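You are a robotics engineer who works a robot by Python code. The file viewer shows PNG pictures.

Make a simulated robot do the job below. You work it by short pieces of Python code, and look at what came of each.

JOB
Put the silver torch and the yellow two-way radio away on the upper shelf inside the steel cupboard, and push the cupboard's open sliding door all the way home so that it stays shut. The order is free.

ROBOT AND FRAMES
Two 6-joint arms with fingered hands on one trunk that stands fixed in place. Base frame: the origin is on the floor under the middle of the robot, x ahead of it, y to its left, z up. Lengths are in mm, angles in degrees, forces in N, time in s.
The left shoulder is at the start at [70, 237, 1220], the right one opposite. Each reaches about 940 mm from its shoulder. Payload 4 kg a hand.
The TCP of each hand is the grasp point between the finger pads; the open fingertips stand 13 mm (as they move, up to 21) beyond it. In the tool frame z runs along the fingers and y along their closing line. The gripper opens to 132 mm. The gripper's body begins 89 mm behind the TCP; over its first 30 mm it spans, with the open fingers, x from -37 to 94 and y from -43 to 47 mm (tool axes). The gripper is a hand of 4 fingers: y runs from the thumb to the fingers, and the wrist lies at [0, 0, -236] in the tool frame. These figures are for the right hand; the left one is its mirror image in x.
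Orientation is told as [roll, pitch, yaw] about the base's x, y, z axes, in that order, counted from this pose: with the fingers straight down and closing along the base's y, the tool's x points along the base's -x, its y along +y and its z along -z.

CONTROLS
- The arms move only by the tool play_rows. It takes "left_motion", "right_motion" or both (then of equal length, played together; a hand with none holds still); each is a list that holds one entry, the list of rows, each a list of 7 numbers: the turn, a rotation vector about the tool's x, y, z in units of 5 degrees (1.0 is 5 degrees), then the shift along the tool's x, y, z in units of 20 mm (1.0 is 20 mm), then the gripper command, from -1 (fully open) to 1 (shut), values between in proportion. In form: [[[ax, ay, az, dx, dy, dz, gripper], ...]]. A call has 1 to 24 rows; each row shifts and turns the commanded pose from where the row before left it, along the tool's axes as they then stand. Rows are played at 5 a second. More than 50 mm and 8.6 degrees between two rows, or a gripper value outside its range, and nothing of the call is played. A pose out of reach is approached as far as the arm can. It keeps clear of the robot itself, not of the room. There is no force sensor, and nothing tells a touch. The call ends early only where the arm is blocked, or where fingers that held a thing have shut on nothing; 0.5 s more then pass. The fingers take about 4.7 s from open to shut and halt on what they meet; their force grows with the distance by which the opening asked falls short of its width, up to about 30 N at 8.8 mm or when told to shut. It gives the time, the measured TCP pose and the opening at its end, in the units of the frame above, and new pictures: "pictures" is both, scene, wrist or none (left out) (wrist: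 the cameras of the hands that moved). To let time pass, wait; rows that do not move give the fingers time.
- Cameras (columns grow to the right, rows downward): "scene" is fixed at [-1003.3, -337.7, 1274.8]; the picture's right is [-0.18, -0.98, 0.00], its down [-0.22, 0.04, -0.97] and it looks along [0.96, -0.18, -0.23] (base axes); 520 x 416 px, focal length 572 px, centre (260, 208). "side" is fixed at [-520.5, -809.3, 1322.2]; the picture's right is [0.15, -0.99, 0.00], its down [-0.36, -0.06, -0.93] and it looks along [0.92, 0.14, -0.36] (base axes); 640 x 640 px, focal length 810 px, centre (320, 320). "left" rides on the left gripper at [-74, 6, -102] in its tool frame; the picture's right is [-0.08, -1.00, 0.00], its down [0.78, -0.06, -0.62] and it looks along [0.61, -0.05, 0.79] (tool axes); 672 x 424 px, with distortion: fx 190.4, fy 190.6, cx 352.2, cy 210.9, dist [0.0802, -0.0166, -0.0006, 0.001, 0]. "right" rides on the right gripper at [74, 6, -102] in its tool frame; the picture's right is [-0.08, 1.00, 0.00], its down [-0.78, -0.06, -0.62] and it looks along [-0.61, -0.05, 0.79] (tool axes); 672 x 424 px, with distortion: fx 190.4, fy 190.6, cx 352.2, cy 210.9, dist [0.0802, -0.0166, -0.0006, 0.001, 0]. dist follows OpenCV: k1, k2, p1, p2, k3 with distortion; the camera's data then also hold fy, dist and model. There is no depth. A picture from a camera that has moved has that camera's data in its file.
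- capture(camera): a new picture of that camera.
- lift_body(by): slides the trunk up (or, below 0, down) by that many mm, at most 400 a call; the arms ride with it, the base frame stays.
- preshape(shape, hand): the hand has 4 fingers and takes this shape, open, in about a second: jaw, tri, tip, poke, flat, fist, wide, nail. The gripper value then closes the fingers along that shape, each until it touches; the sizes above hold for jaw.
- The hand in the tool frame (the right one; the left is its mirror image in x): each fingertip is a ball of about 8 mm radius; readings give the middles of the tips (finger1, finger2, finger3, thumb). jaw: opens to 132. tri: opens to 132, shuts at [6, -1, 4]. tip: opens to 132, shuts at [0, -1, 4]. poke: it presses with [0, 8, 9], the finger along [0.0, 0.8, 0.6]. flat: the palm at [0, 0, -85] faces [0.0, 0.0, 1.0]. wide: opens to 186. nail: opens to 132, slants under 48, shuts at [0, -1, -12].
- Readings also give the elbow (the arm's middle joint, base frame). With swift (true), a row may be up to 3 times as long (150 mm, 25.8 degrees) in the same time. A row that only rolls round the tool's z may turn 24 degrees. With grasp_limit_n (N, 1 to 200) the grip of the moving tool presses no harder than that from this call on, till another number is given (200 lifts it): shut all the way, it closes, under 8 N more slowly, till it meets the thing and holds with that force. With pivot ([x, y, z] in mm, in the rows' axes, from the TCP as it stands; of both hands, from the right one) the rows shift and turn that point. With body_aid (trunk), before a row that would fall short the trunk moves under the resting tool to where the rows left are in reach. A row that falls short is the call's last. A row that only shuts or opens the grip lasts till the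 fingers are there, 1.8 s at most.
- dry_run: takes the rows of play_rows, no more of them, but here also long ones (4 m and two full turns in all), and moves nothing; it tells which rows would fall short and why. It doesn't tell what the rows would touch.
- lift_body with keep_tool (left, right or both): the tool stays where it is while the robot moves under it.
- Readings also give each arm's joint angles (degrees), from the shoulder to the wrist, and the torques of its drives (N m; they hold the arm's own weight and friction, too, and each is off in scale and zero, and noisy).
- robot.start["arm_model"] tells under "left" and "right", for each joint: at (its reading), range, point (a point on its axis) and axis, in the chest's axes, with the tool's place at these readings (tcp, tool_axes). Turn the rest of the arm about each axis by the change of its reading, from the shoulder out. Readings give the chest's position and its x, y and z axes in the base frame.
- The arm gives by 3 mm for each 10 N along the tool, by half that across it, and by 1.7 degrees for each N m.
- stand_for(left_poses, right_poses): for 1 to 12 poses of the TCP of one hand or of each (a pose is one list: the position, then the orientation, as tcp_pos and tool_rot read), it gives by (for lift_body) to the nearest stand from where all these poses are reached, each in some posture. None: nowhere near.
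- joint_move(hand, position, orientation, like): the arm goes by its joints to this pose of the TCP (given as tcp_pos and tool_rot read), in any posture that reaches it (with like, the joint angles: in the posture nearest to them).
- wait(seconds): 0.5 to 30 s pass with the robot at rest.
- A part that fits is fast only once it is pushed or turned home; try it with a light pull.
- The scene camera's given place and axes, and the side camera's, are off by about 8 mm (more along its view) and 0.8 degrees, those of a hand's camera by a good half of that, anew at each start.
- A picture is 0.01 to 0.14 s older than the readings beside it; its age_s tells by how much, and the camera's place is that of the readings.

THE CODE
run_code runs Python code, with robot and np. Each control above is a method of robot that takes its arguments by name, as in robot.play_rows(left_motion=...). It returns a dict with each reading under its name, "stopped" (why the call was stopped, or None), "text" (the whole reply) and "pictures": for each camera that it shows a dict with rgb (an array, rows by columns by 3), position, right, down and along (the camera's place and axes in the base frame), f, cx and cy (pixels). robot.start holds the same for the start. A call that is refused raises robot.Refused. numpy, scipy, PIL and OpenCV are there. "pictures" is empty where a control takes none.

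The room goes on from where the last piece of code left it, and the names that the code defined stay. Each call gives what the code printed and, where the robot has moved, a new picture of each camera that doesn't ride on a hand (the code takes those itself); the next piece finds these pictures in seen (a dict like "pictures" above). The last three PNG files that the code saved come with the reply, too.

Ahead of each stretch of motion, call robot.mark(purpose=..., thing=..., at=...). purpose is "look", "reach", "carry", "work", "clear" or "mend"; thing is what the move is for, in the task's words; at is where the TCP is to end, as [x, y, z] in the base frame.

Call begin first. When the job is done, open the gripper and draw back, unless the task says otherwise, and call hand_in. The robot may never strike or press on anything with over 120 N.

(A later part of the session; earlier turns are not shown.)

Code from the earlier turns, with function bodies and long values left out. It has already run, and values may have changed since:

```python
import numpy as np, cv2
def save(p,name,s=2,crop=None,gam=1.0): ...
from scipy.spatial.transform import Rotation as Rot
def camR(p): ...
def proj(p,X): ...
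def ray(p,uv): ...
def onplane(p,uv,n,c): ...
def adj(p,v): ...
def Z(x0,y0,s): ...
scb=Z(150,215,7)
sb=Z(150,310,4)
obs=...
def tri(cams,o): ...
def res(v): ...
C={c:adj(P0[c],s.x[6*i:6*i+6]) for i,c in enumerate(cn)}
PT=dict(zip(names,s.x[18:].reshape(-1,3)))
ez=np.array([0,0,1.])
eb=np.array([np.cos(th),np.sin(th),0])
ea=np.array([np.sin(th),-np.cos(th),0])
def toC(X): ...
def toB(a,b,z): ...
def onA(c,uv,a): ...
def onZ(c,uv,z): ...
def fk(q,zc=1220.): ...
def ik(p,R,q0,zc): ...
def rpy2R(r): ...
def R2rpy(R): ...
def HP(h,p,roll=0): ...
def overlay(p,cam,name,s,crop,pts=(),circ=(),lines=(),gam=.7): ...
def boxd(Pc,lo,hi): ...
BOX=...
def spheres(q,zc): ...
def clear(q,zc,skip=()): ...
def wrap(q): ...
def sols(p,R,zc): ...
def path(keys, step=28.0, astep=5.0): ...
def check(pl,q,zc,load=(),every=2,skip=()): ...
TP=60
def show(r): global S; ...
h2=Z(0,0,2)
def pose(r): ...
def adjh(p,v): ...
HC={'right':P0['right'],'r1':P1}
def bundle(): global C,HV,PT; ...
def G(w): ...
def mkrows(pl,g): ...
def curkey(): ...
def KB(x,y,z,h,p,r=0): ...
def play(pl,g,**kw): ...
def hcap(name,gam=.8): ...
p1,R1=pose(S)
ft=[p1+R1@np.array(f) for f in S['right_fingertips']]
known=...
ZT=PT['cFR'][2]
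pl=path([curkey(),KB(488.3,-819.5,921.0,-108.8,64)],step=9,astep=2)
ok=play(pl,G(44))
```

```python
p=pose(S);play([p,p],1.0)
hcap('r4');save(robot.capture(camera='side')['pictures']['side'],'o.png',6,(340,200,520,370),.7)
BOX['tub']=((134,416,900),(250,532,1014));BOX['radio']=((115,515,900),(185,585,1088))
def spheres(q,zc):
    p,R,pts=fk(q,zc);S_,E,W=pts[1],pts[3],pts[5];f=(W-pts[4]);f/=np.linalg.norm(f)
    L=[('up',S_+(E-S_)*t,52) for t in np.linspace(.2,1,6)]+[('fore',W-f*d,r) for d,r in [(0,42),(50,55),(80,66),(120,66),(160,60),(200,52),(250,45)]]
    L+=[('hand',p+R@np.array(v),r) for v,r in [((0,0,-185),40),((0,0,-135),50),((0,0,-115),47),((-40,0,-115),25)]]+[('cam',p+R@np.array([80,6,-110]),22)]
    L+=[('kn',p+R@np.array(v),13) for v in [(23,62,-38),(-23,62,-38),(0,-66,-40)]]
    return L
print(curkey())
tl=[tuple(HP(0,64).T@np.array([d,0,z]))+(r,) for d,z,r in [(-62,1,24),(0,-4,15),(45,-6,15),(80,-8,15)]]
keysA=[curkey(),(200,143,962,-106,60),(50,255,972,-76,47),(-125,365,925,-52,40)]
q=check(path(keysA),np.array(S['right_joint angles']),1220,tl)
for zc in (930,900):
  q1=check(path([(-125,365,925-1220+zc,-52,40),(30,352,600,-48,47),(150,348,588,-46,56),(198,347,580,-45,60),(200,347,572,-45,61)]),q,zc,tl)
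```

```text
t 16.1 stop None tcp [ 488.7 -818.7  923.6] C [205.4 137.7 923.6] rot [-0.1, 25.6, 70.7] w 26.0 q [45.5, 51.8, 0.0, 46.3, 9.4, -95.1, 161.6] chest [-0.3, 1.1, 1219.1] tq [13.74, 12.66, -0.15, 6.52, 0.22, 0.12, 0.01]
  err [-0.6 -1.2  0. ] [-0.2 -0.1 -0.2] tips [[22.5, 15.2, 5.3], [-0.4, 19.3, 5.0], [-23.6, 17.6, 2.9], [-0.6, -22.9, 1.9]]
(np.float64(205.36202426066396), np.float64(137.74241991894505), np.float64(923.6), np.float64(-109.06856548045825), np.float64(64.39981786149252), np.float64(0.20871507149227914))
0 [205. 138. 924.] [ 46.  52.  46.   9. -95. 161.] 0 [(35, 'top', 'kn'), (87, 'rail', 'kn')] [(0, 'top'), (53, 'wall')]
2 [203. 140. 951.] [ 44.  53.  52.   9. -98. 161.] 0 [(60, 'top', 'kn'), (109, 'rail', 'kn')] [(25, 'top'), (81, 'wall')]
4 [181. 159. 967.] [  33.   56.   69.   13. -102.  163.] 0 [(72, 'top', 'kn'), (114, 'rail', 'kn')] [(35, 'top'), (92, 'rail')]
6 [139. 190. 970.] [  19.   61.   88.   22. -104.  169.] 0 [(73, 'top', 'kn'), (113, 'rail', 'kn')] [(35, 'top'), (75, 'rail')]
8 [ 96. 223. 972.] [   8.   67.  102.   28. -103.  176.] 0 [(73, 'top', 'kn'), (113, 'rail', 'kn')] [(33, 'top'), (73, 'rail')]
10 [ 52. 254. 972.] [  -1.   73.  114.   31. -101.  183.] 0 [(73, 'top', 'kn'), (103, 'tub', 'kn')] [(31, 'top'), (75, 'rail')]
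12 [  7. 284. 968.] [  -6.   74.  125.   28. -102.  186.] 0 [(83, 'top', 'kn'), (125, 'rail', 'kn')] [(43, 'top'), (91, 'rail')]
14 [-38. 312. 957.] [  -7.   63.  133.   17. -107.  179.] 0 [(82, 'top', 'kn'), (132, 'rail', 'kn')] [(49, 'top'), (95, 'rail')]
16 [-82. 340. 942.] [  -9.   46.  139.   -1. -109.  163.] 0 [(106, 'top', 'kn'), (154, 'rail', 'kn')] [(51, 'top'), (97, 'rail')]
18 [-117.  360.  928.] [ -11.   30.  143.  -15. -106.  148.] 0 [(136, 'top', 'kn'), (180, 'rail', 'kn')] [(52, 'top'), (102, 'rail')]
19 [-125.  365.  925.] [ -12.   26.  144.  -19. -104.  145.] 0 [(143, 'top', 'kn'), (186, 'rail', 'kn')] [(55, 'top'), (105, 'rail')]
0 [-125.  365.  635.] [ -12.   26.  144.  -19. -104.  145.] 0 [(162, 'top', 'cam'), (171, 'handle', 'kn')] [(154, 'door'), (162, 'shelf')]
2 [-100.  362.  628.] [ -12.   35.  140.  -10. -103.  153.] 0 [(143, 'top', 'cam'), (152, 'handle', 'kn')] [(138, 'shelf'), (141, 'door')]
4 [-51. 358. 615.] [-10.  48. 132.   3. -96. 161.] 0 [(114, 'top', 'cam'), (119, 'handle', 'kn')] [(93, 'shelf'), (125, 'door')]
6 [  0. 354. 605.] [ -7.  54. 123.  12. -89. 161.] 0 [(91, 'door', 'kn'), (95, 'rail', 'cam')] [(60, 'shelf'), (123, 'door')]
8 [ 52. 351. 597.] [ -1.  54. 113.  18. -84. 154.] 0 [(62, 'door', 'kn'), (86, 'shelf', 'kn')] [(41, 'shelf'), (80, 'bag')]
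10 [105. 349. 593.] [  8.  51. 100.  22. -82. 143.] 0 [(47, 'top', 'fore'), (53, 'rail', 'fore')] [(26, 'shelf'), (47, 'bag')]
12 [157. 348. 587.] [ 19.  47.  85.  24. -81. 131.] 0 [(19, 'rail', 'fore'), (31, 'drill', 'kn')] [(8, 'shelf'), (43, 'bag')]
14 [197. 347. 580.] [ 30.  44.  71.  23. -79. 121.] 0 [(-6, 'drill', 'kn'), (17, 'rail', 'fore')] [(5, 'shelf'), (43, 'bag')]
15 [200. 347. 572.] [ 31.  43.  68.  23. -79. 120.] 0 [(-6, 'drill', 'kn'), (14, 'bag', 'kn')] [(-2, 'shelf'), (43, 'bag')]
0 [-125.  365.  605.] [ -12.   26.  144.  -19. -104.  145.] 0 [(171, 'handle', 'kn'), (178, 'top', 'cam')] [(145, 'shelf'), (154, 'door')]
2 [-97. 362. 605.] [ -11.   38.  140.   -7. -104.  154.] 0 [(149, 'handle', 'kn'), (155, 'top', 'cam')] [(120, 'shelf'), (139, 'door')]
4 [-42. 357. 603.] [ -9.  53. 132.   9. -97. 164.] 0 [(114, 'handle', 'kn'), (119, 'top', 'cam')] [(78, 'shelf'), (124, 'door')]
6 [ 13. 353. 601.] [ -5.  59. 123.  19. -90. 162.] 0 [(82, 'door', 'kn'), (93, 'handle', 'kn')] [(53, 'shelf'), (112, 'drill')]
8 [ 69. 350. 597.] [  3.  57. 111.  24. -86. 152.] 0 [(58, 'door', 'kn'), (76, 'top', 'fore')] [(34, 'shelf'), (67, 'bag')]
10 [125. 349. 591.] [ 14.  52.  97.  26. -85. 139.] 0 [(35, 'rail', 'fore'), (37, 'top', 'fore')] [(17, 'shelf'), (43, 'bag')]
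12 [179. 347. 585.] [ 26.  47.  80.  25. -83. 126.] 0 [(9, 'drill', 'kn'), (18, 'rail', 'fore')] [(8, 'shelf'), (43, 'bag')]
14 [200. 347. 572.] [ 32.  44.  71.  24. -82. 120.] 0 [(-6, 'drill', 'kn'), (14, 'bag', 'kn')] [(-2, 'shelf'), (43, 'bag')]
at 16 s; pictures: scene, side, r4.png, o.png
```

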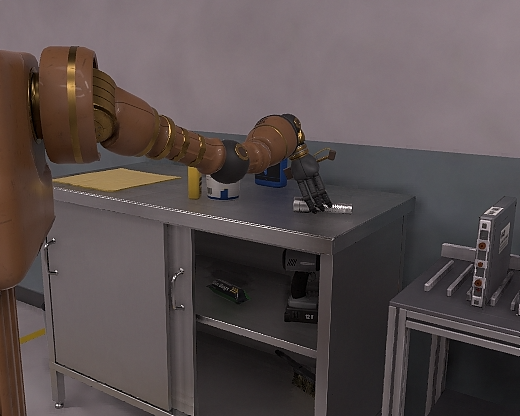

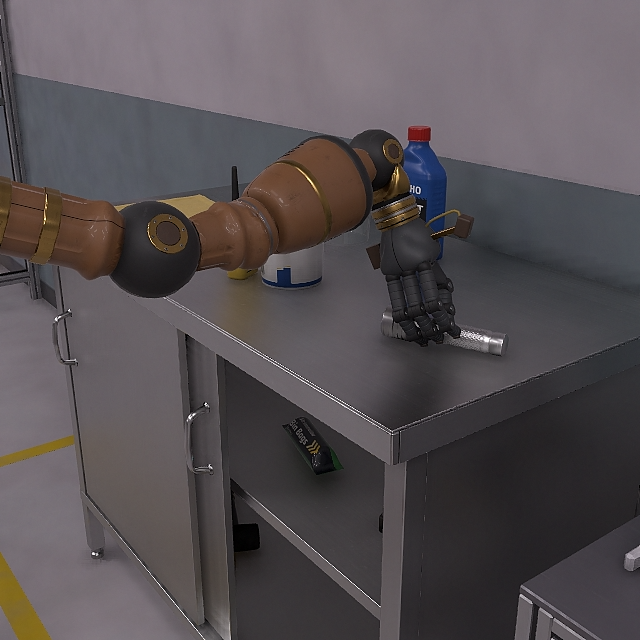

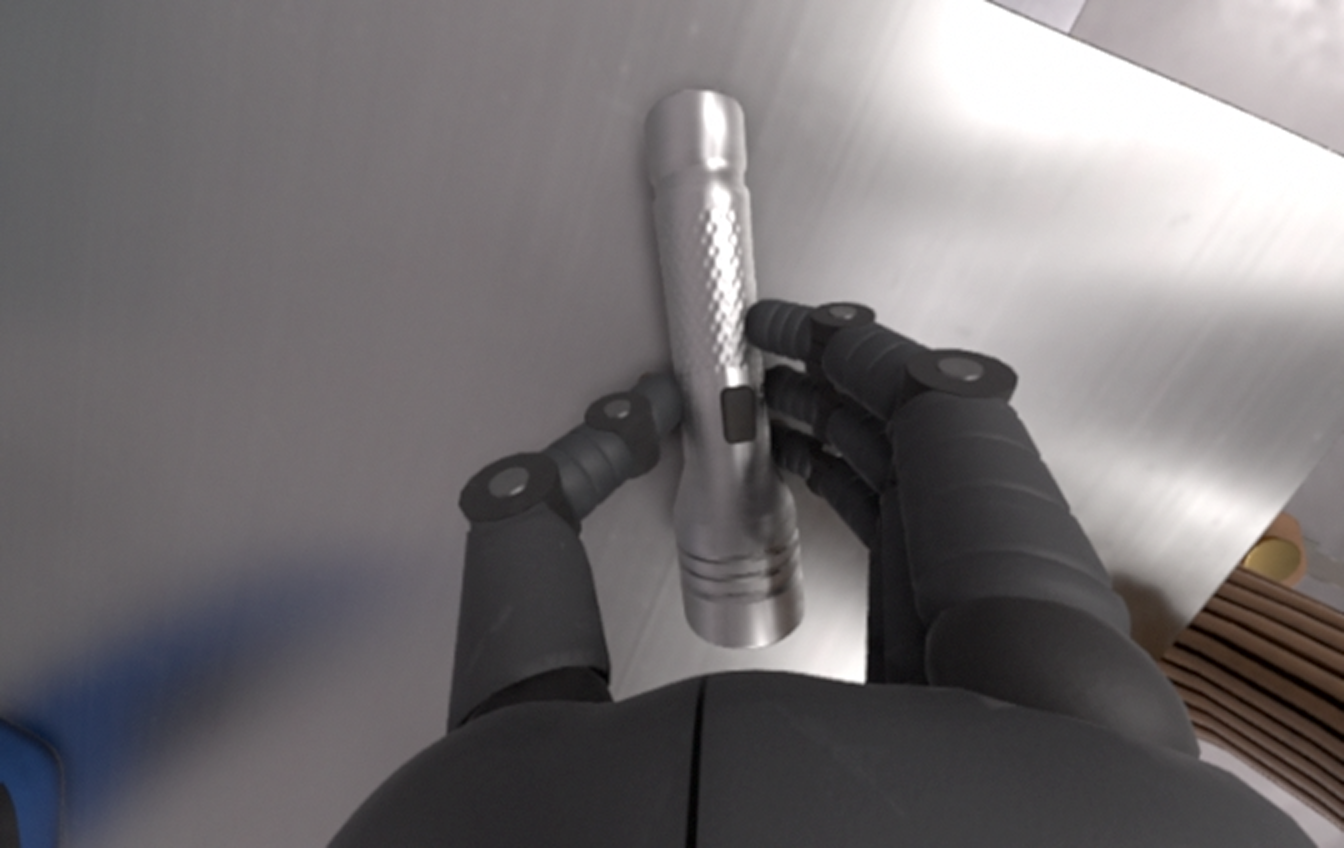

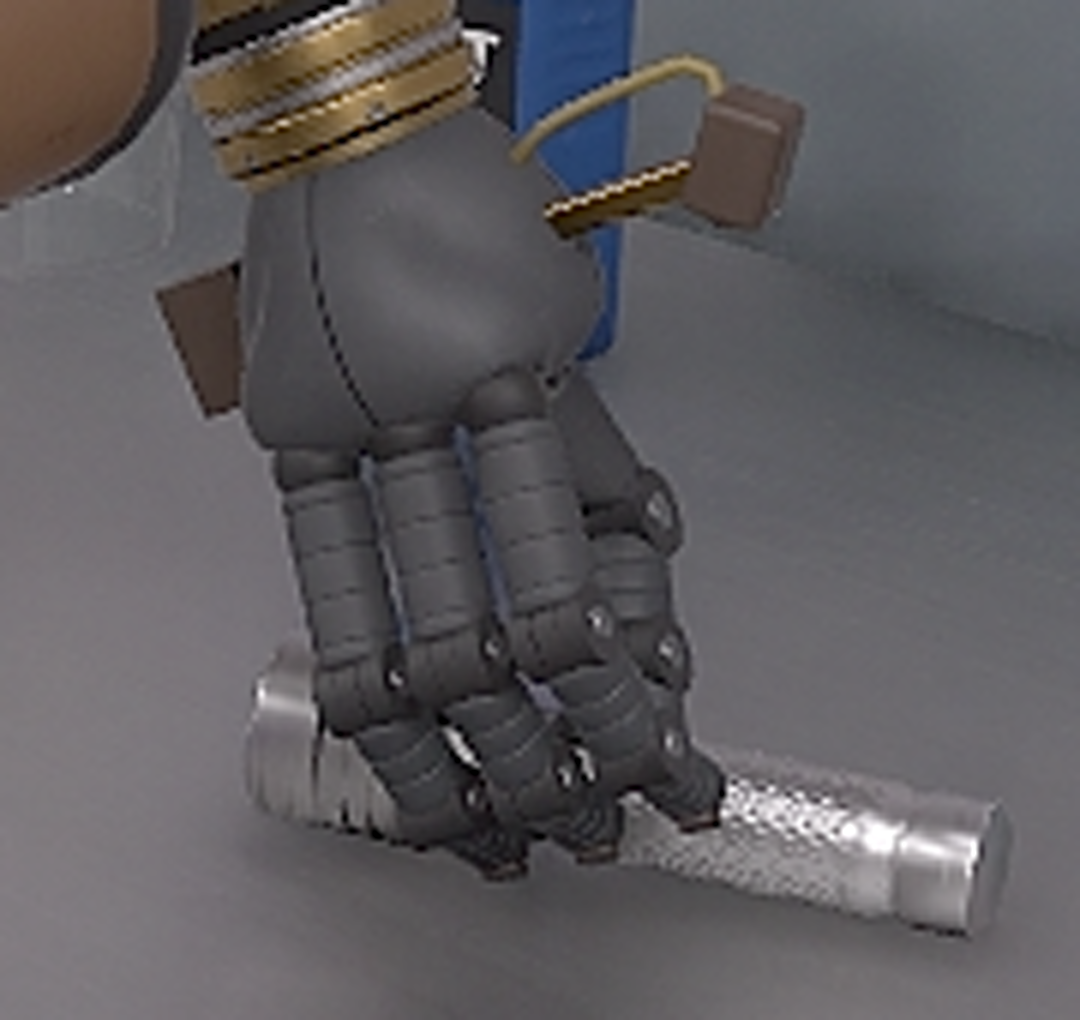

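```python
kA1=(150,195,968,-97,54);kA2=(50,305,968,-74,46);kA3=(-110,385,915,-55,42)
q=check(path([curkey(),(200,143,958,-106,60),kA1]),np.array(S['right_joint angles']),1220,tl)
q=check(path([kA1,kA2,kA3]),q,1220,tl)
robot.mark(purpose='carry',thing='silver torch',at=toB(195,352,572).tolist())
pl=path([curkey(),(200,143,958,-106,60),kA1],step=18,astep=4)
d=robot.dry_run(right_motion=[mkrows(pl,1)]);print(d['text'])
play(pl,1);hcap('r5');
```

```text
0 [205. 138. 924.] [ 46.  52.  46.   9. -95. 161.] 0 [(35, 'top', 'kn'), (87, 'rail', 'kn')] [(0, 'top'), (53, 'wall')]
2 [203. 140. 947.] [ 44.  53.  51.   9. -98. 161.] 0 [(57, 'top', 'kn'), (106, 'rail', 'kn')] [(22, 'top'), (78, 'wall')]
4 [181. 162. 966.] [  34.   55.   68.   12. -103.  163.] 0 [(72, 'top', 'kn'), (114, 'rail', 'kn')] [(34, 'top'), (93, 'rail')]
6 [156. 189. 968.] [  28.   55.   79.   14. -106.  166.] 0 [(72, 'top', 'kn'), (112, 'rail', 'kn')] [(35, 'top'), (80, 'rail')]
7 [150. 195. 968.] [  27.   56.   81.   15. -107.  166.] 0 [(72, 'top', 'kn'), (112, 'rail', 'kn')] [(34, 'top'), (78, 'rail')]
0 [150. 195. 968.] [  27.   56.   81.   15. -107.  166.] 0 [(72, 'top', 'kn'), (112, 'rail', 'kn')] [(34, 'top'), (78, 'rail')]
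2 [136. 217. 968.] [  23.   55.   87.   14. -107.  166.] 0 [(71, 'top', 'kn'), (110, 'tub', 'hand')] [(32, 'top'), (73, 'rail')]
4 [104. 256. 968.] [  18.   54.   99.   13. -109.  166.] 0 [(69, 'top', 'kn'), (80, 'tub', 'kn')] [(29, 'top'), (69, 'rail')]
6 [ 66. 292. 968.] [  13.   52.  109.   11. -110.  165.] 0 [(65, 'tub', 'kn'), (67, 'top', 'kn')] [(27, 'top'), (68, 'rail')]
8 [ 23. 323. 965.] [   9.   49.  119.    7. -112.  163.] 0 [(73, 'top', 'kn'), (97, 'tub', 'kn')] [(31, 'top'), (81, 'rail')]
10 [-21. 349. 952.] [   5.   42.  127.   -1. -112.  158.] 0 [(71, 'top', 'kn'), (120, 'rail', 'kn')] [(37, 'top'), (86, 'rail')]
12 [-66. 369. 934.] [  -0.   32.  133.  -11. -110.  150.] 0 [(86, 'top', 'kn'), (135, 'rail', 'kn')] [(36, 'top'), (83, 'rail')]
14 [-102.  382.  918.] [  -5.   21.  137.  -21. -106.  142.] 0 [(114, 'top', 'kn'), (159, 'rail', 'kn')] [(34, 'top'), (83, 'rail')]
15 [-110.  385.  915.] [  -6.   19.  138.  -23. -105.  140.] 0 [(121, 'top', 'kn'), (165, 'rail', 'kn')] [(36, 'top'), (86, 'rail')]
every row is in reach
right fingertips at the last pose, as now bent (base frame): [[474.0, -758.0, 974.0], [472.0, -739.0, 960.0], [475.0, -720.0, 948.0], [513.0, -742.0, 962.0]]
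t 18.4 stop None tcp [ 490.4 -738.3  963.2] C [149.7 195.8 963.2] rot [0.0, 36.2, 83.0] w 24.4 q [25.8, 55.6, 0.0, 81.6, 14.6, -106.4, 167.0] chest [0.9, -0.6, 1220.4] tq [15.44, 18.61, -0.04, 6.44, -0.73, 0.14, 0.02]
  err [ 0.3  0.8 -4.8] [-0.2  0.  -0. ] tips [[23.7, 12.7, 4.9], [-0.1, 19.2, 6.1], [-22.6, 18.2, 4.5], [0.2, -21.0, 1.5]]
at 18 s; pictures: scene, side, r5.png
```

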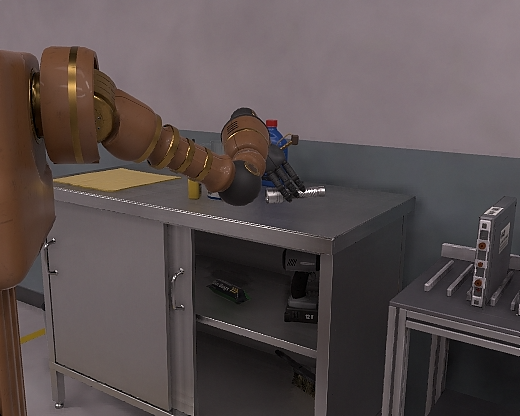

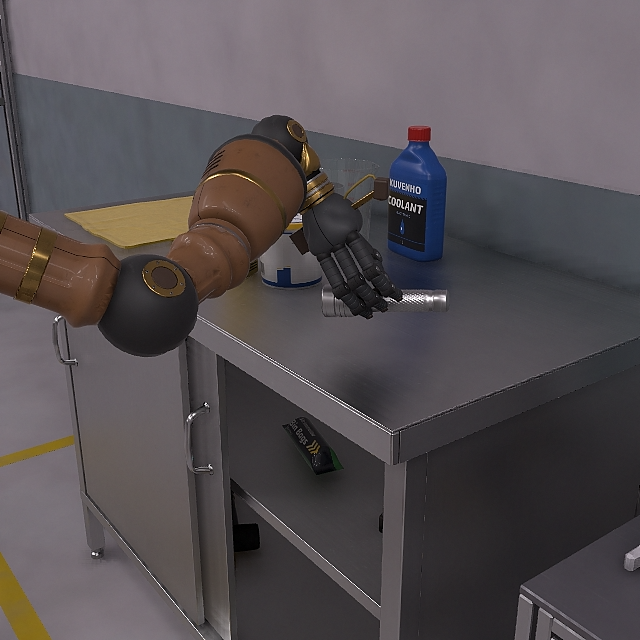

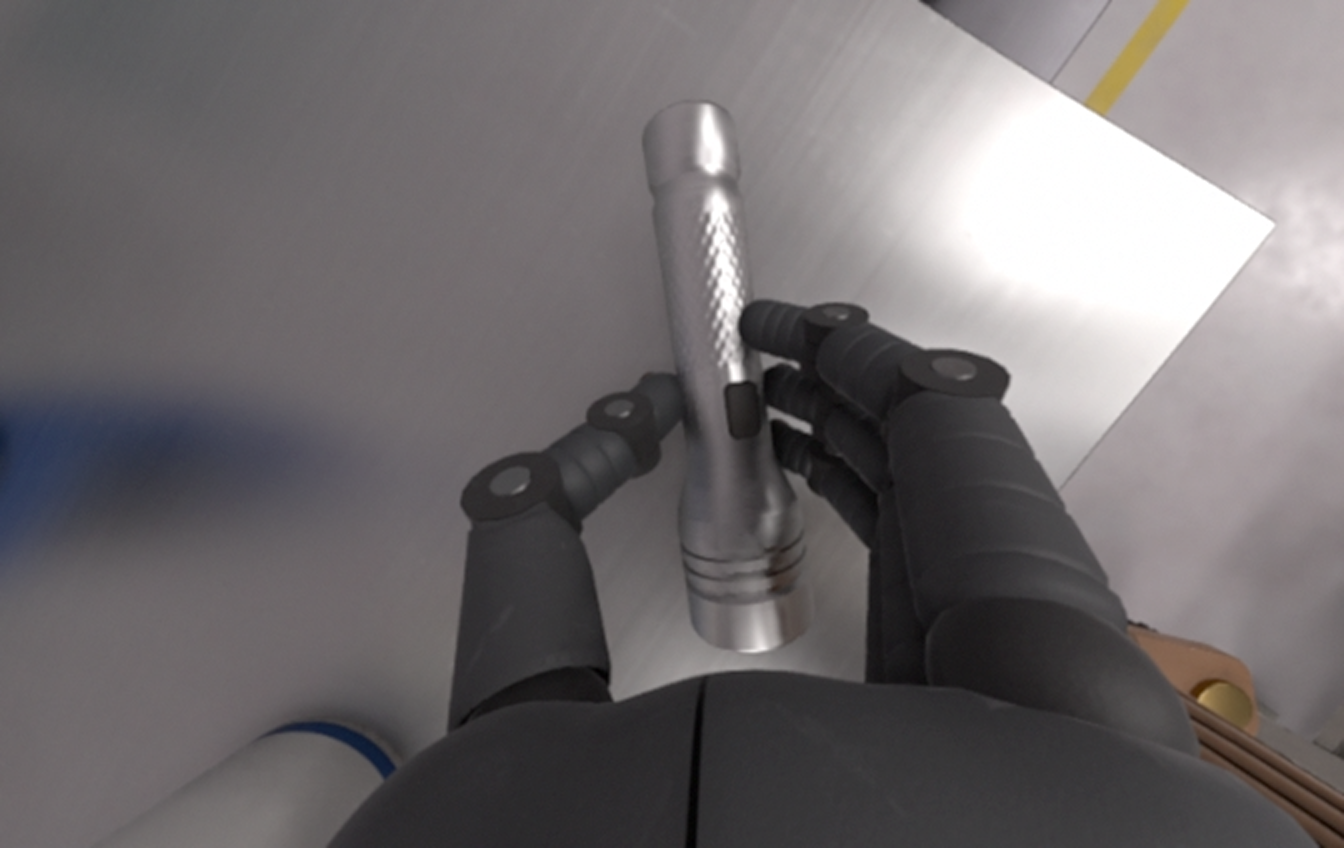

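```python
pl=path([curkey(),kA2,(-115,385,915,-55,42)],step=26,astep=4.5)
d=robot.dry_run(right_motion=[mkrows(pl,1)]);print(d['text'])
if 'every row is in reach' in d['text']:
    play(pl,1);hcap('r6',.6)
```

```text
every row is in reach
right fingertips at the last pose, as now bent (base frame): [[437.0, -441.0, 930.0], [424.0, -432.0, 913.0], [414.0, -418.0, 897.0], [455.0, -407.0, 915.0]]
t 22.1 stop None tcp [ 436.  -418.   917.4] C [-115.3  383.7  917.4] rot [0.2, 47.8, 125.2] w 24.0 q [-5.8, 18.3, 0.0, 138.9, -23.2, -105.9, 139.2] chest [1.1, -0.5, 1220.4] tq [8.61, 6.94, -0.2, 8.44, -0.73, 0.61, 0.06]
  err [-1.2 -0.7  2.4] [0.1 0.2 0.1] tips [[23.7, 12.7, 4.9], [-0.4, 18.8, 5.7], [-22.7, 17.5, 3.7], [0.5, -20.6, 2.8]]
at 22 s; pictures: scene, side, r6.png
```

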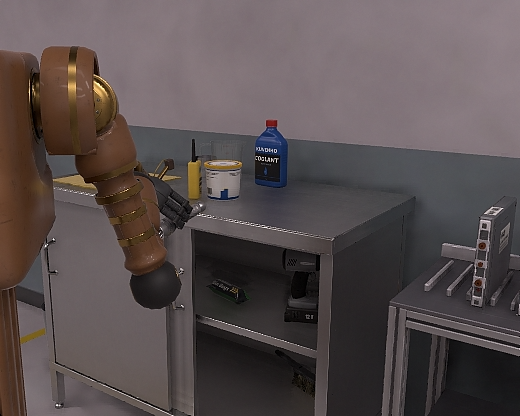

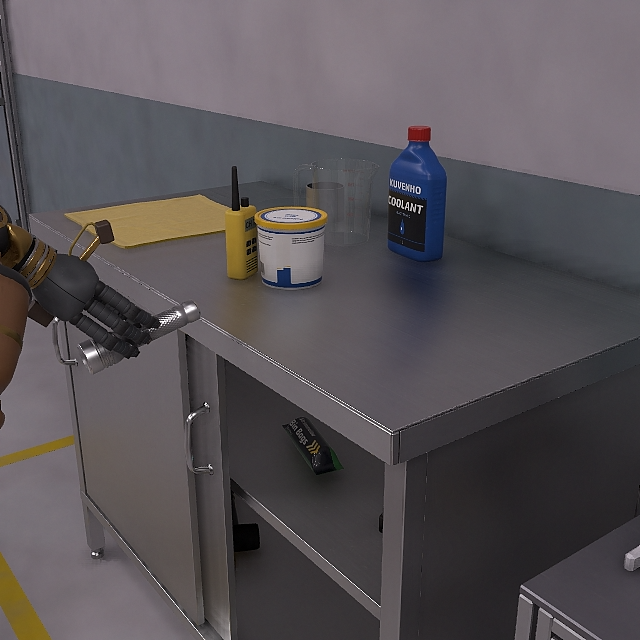

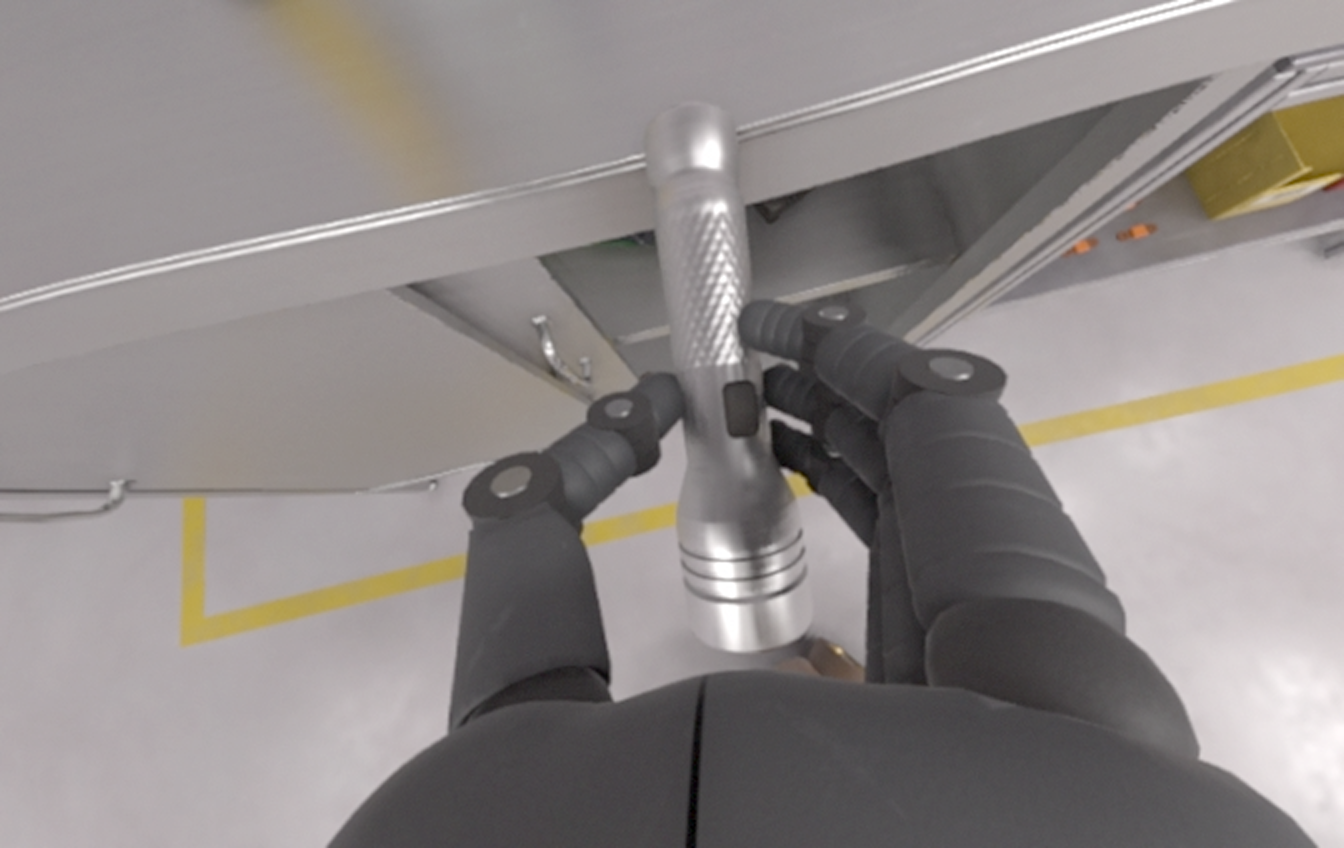

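```python
S2=dict(seen)
X=toC(tri(C,dict(side=(194,312),scene=(203,207.5),r6=h2(690,135))));print(X)
if X[0]<-18:
    r=robot.lift_body(by=-290);show(r);hcap('r7',.6)
```

```text
[-30.8 373.9 927. ]
t 26.4 stop None tcp [ 436.2 -417.8  628.9] C [-115.3  384.   628.9] rot [0.1, 47.7, 124.9] w 24.0 q [-5.9, 18.2, 0.0, 139.0, -23.3, -105.6, 139.2] chest [-0.6, -0.4, 930.6] tq [7.95, 7.08, -0.15, 8.39, -0.71, 0.59, 0.08]
at 26 s; pictures: scene, side, r7.png
```

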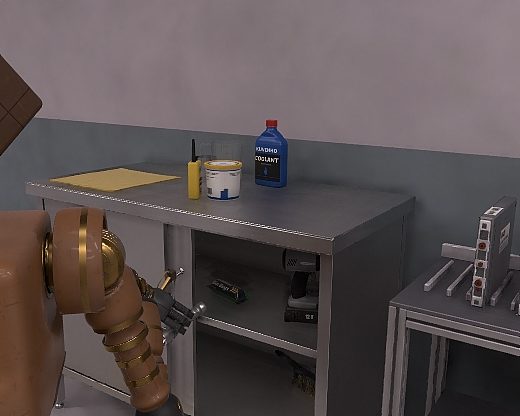

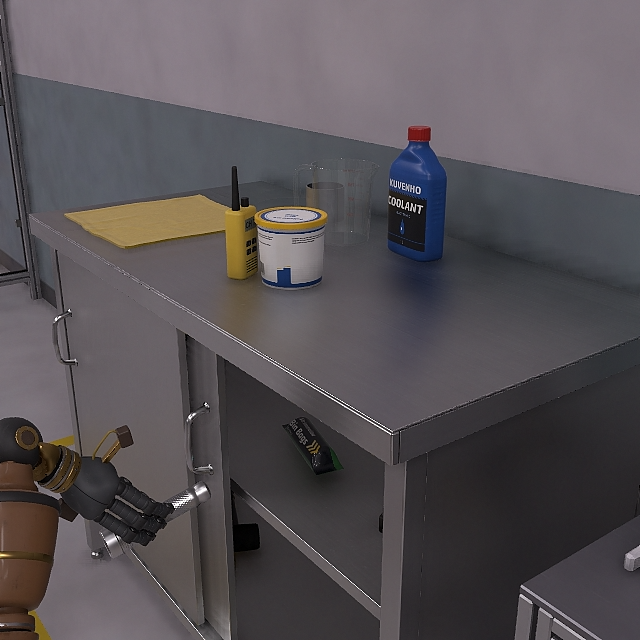

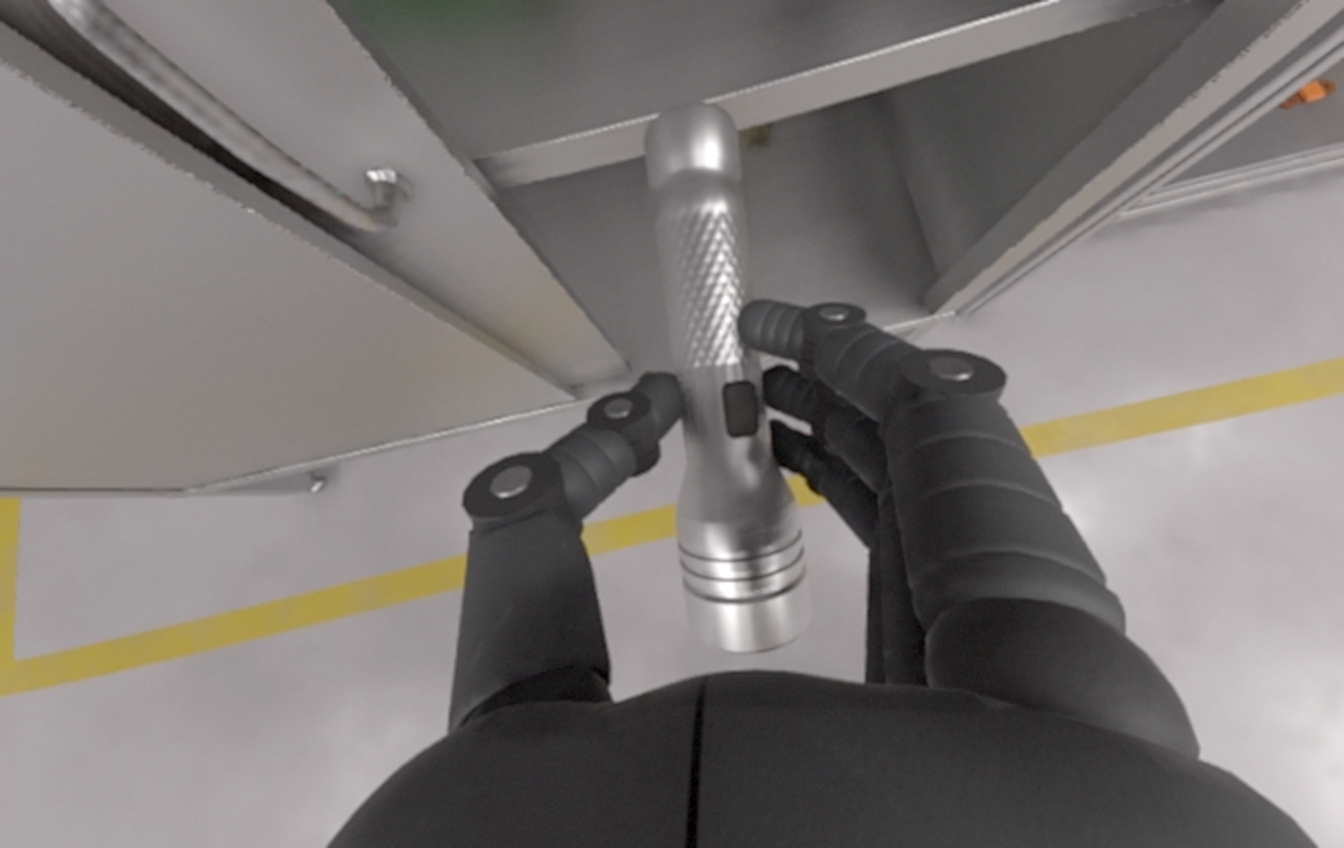

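```python
obs['hB']['r7']=h2(387,184);obs['hT']['r6']=h2(540,321);obs['cFR']['r5']=h2(1277,222)
bundle()
for n in ['cFR','button','lid','antbase','hT','hB','bagF']: print(n,PT[n],toC(PT[n]))
def line_az(L):
    A=[];b=[]
    for c,uv in L:
        o=toC(C[c]['position']);d=ray(C[c],uv);d=np.array([d@ea,d[2]]);n=np.array([-d[1],d[0]])/np.linalg.norm(d);A.append(n);b.append(n@o[[0,2]])
    x=np.linalg.lstsq(np.array(A),np.array(b),rcond=None)[0];return x,np.array(A)@x-b
def line_ab(L):
    A=[];b=[]
    for c,uv in L:
        o=toC(C[c]['position']);d=ray(C[c],uv);d=np.array([d@ea,d@eb]);n=np.array([-d[1],d[0]])/np.linalg.norm(d);A.append(n);b.append(n@o[:2])
    x=np.linalg.lstsq(np.array(A),np.array(b),rcond=None)[0];return x,np.array(A)@x-b
print('shelf',line_az([('side',sb(922,1188)),('side',sb(420,765)),('scene',scb(1166,952)),('scene',scb(420,720)),('r7',h2(600,129)),('r7',h2(900,48)),('r6',h2(900,268))]))
print('door edge',line_ab([('side',sb(292,680)),('scene',scb(298,700)),('r7',h2(400,90)),('r7',h2(560,282)),('r6',h2(560,286))]))
print('post',line_ab([('side',sb(930,900)),('scene',scb(1178,700)),('r7',h2(1100,180)),('r6',h2(1150,130))]))
print('drill',onZ(C['r6'],h2(771,223),547),onZ(C['r6'],h2(752,208),547),onZ(C['r6'],h2(808,194),547))
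kB=[curkey(),(30,360,606,-48,46),(125,352,594,-46,53)]
q=check(path(kB),np.array(S['right_joint angles']),930,tl)
```

```text
23.66349780683396 [[ 0.2 -0.4  6.1 -0.7  0.5 -0.7]
 [11.3 -0.7 -5.   0.2  0.1 -0.1]
 [-6.3  3.3 -0.1  0.2 -0.4 -0.1]]
cFR [ 246.7 -770.2  896.3] [  0.    0.8 896.3]
button [ 485.6 -813.2  934.2] [199.3 139.4 934.2]
lid [ 663.2 -604.3 1009.2] [ 177.1  412.8 1009.2]
antbase [ 725.7 -483.9 1014.1] [ 136.1  542.  1014.1]
hT [ 661.9 -435.7  689.8] [ 56.9 531.  689.8]
hB [ 663.4 -435.3  569. ] [ 57.6 532.3 569. ]
bagF [ 693.7 -617.4  555.3] [207.9 425.  555.3]
shelf (array([ 88.2, 544. ]), array([-1.2,  1.3,  0.2, -0.4, -0.8,  0.9, -0.2]))
door edge (array([ 58.2, 490.2]), array([ 0.1, -0.2, -0.3,  0.3,  0.2]))
post (array([31.1, 46.8]), array([-0.5,  0.5,  1.9, -2.1]))
drill [198.3 245.1 547. ] [227.6 265.1 547. ] [225.8 186.1 547. ]
0 [-115.  384.  629.] [  -6.   18.  139.  -24. -106.  139.] 0 [(149, 'handle', 'kn'), (152, 'top', 'cam')] [(136, 'door'), (147, 'handle')]
2 [-88. 378. 624.] [  -6.   28.  136.  -13. -105.  147.] 0 [(130, 'handle', 'kn'), (133, 'top', 'cam')] [(124, 'door'), (125, 'shelf')]
4 [-36. 369. 616.] [ -6.  43. 129.   2. -97. 156.] 0 [(99, 'handle', 'kn'), (104, 'top', 'cam')] [(85, 'shelf'), (112, 'door')]
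6 [ 17. 361. 608.] [ -3.  51. 120.  12. -89. 157.] 0 [(73, 'door', 'kn'), (84, 'handle', 'kn')] [(58, 'shelf'), (108, 'bag')]
8 [ 72. 356. 600.] [  3.  52. 109.  18. -83. 150.] 0 [(53, 'door', 'kn'), (76, 'shelf', 'kn')] [(36, 'shelf'), (62, 'bag')]
10 [115. 353. 595.] [ 10.  50.  98.  22. -81. 141.] 0 [(42, 'top', 'fore'), (45, 'rail', 'fore')] [(25, 'shelf'), (41, 'bag')]
11 [125. 352. 594.] [ 12.  49.  95.  23. -81. 139.] 0 [(36, 'rail', 'fore'), (37, 'top', 'fore')] [(19, 'shelf'), (40, 'bag')]
at 26 s; pictures: none, as the robot has not moved
```

```python
pl=path(kB,step=24,astep=4)
d=robot.dry_run(right_motion=[mkrows(pl,1)]);print(d['text'])
if 'every row is in reach' in d['text']:
    play(pl,1);hcap('r8',.6)
    save(robot.capture(camera='scene')['pictures']['scene'],'o.png',6,(130,200,350,380),.6)
```

```text
every row is in reach
right fingertips at the last pose, as now bent (base frame): [[590.0, -634.0, 603.0], [573.0, -625.0, 589.0], [560.0, -611.0, 577.0], [602.0, -596.0, 591.0]]
t 29.4 stop None tcp [ 584.  -608.6  592.6] C [124.1 353.7 592.6] rot [-0.4, 37.0, 134.2] w 23.6 q [11.9, 49.5, 0.0, 95.5, 22.8, -80.6, 138.5] chest [-0.4, -0.5, 930.5] tq [13.73, 17.77, -0.08, 7.3, -0.73, 0.67, 0.1]
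  err [ 0.5  1.8 -1.4] [ 0.2 -0.2  0.4] tips [[23.7, 12.7, 4.9], [0.0, 17.1, 4.9], [-22.9, 16.6, 2.7], [-0.1, -21.3, 3.3]]
at 29 s; pictures: scene, side, r8.png, o.png
```

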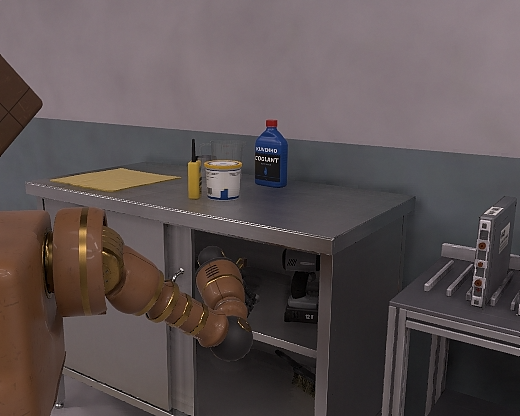

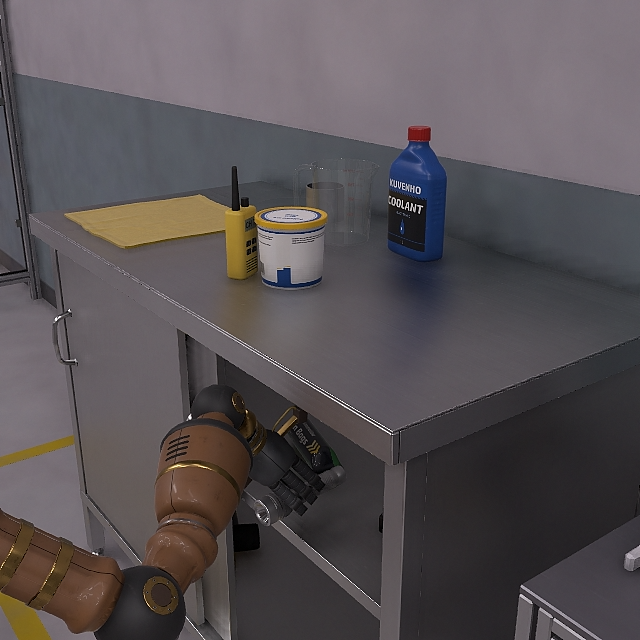

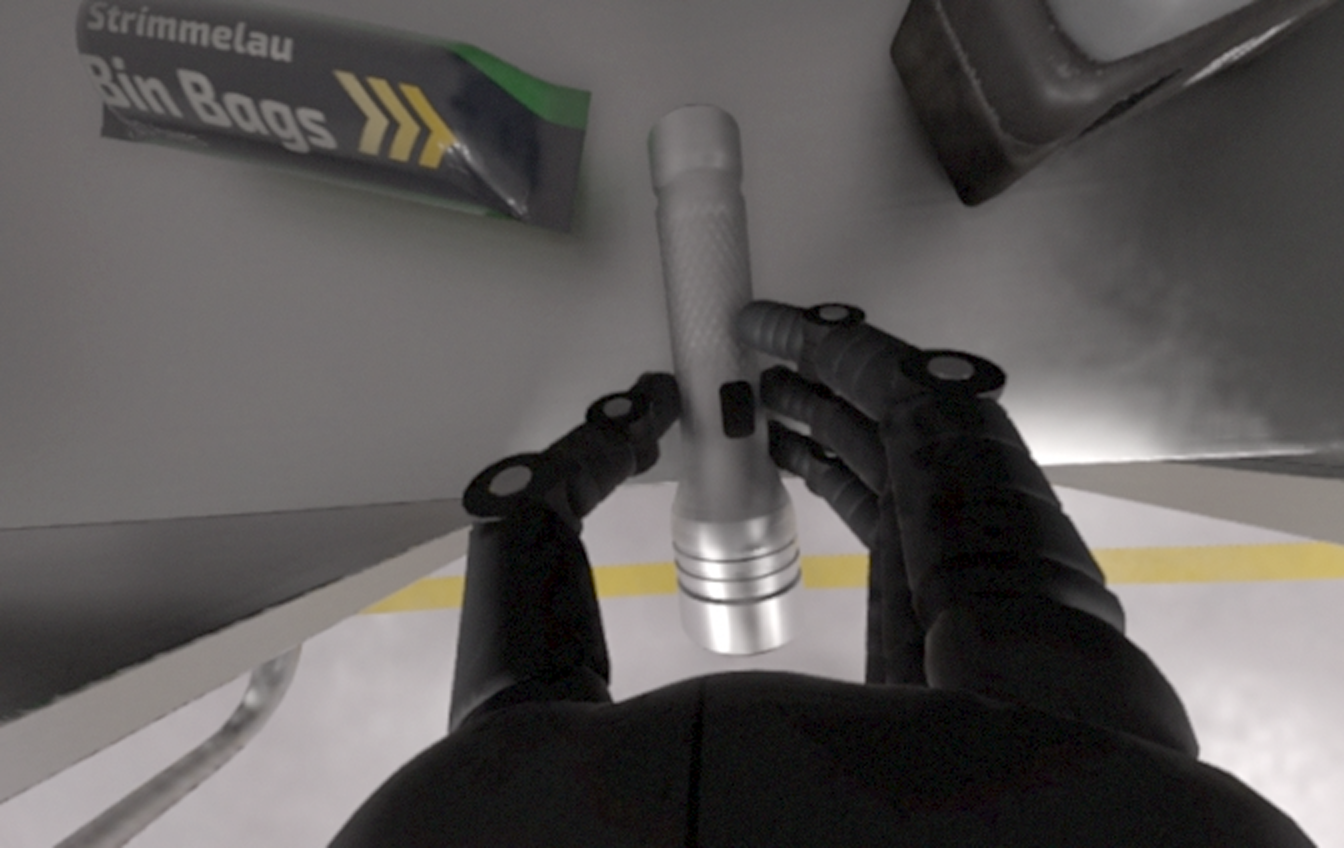

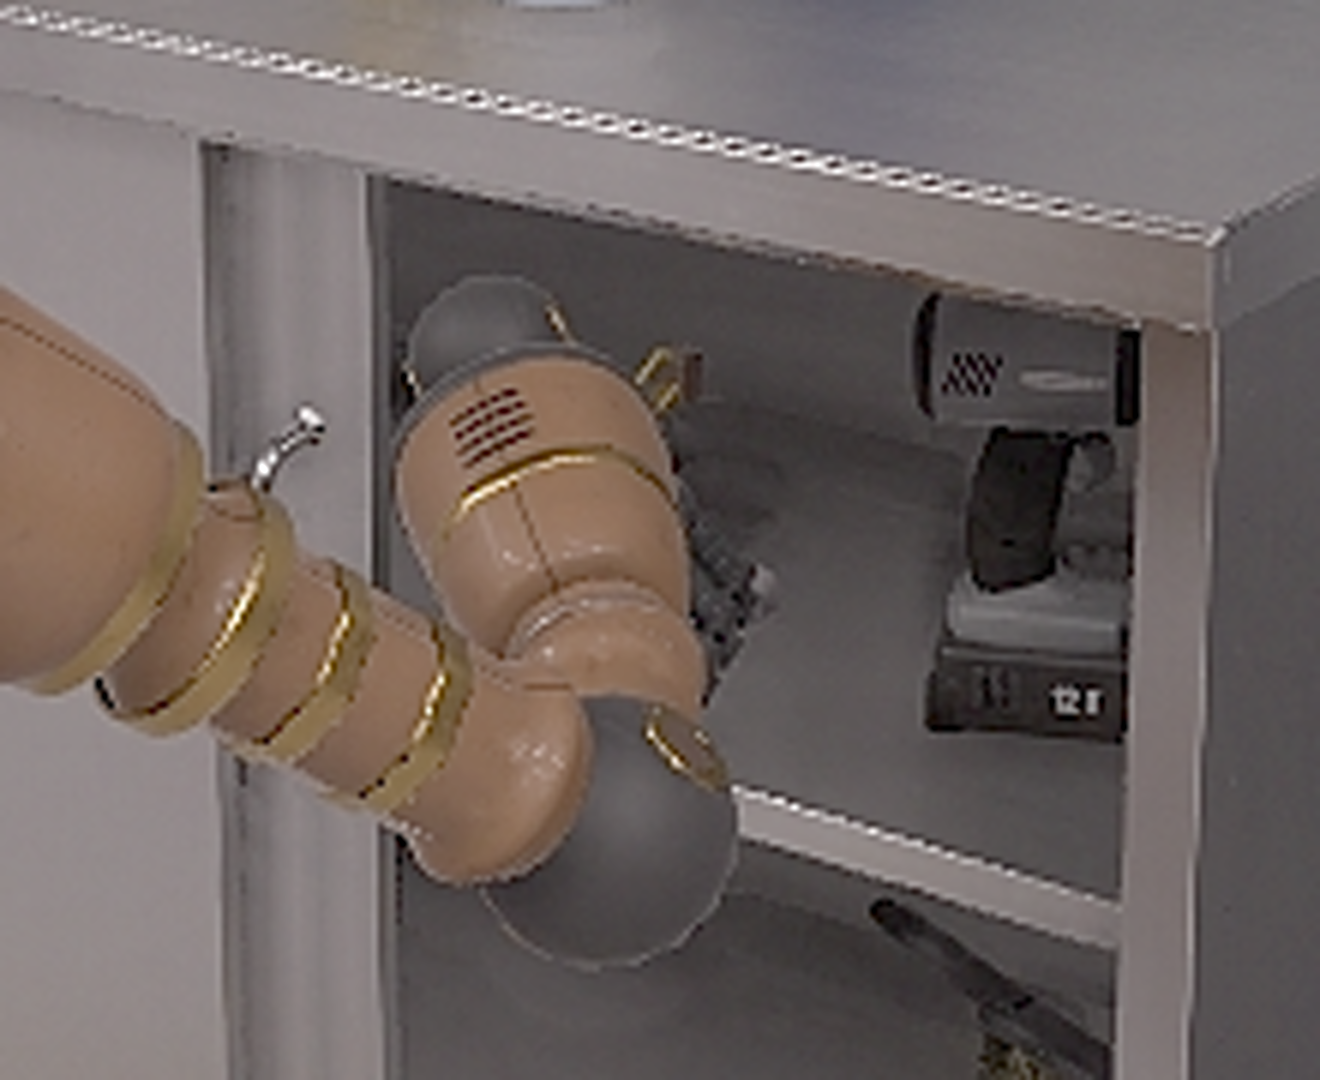

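```python
print('drill',onZ(C['r8'],h2(970,207),544),onZ(C['r8'],h2(892,52),544),'bag',toC(tri(C,{**obs['bagF'],'r8':h2(571,233)})),toC(tri(C,{**obs['bagR'],'r8':h2(590,92)})))
dr=onZ(C['r8'],h2(892,52),544)
BOX['drill']=((198,110,548),(320,258,790));BOX['drill2']=((232,110,548),(320,dr[1]+2,790))
kC=[curkey(),(186,349,586,-47,56.5),(198,348,573,-48,60)]
q=check(path(kC,step=12,astep=2),np.array(S['right_joint angles']),930,tl)
if dr[1]<292:
    play(path(kC,step=12,astep=2),1);hcap('r9',.6)
    save(robot.capture(camera='side')['pictures']['side'],'o.png',5,(180,360,420,560),.5)
```

```text
drill [198.4 245.3 544. ] [263.8 274.4 544. ] bag [196.3 412.6 564.2] [244.7 397.6 567. ]
0 [124. 354. 593.] [ 12.  50.  96.  23. -81. 139.] 0 [(38, 'rail', 'fore'), (39, 'top', 'fore')] [(18, 'shelf'), (37, 'bag')]
2 [135. 353. 592.] [ 14.  49.  93.  23. -80. 137.] 0 [(32, 'rail', 'fore'), (37, 'top', 'fore')] [(13, 'shelf'), (38, 'bag')]
4 [155. 351. 591.] [ 18.  47.  88.  22. -79. 133.] 0 [(22, 'rail', 'fore'), (36, 'top', 'fore')] [(9, 'shelf'), (40, 'bag')]
6 [177. 350. 588.] [ 23.  45.  81.  21. -79. 129.] 0 [(20, 'rail', 'fore'), (26, 'drill', 'kn')] [(8, 'shelf'), (42, 'bag')]
8 [194. 348. 580.] [ 28.  43.  73.  20. -79. 125.] 0 [(16, 'drill', 'kn'), (22, 'bag', 'kn')] [(3, 'shelf'), (43, 'bag')]
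10 [198. 348. 573.] [ 30.  42.  70.  20. -79. 123.] 0 [(14, 'bag', 'kn'), (15, 'drill', 'kn')] [(-2, 'shelf'), (42, 'bag')]
t 31.9 stop None tcp [ 632.9 -665.5  573.1] C [198.9 348.  573.1] rot [0.4, 30.0, 132.3] w 23.6 q [30.4, 42.0, 0.0, 69.6, 19.7, -79.4, 123.3] chest [-0.5, -0.4, 930.5] tq [17.61, 16.16, -0.15, 9.29, -0.4, 0.57, 0.08]
  err [ 0.7 -0.6  0.1] [-0.2  0.3  0.1] tips [[23.7, 12.7, 4.9], [0.0, 17.1, 4.9], [-22.9, 16.6, 2.7], [-0.1, -21.3, 3.3]]
at 32 s; pictures: scene, side, r9.png, o.png
```

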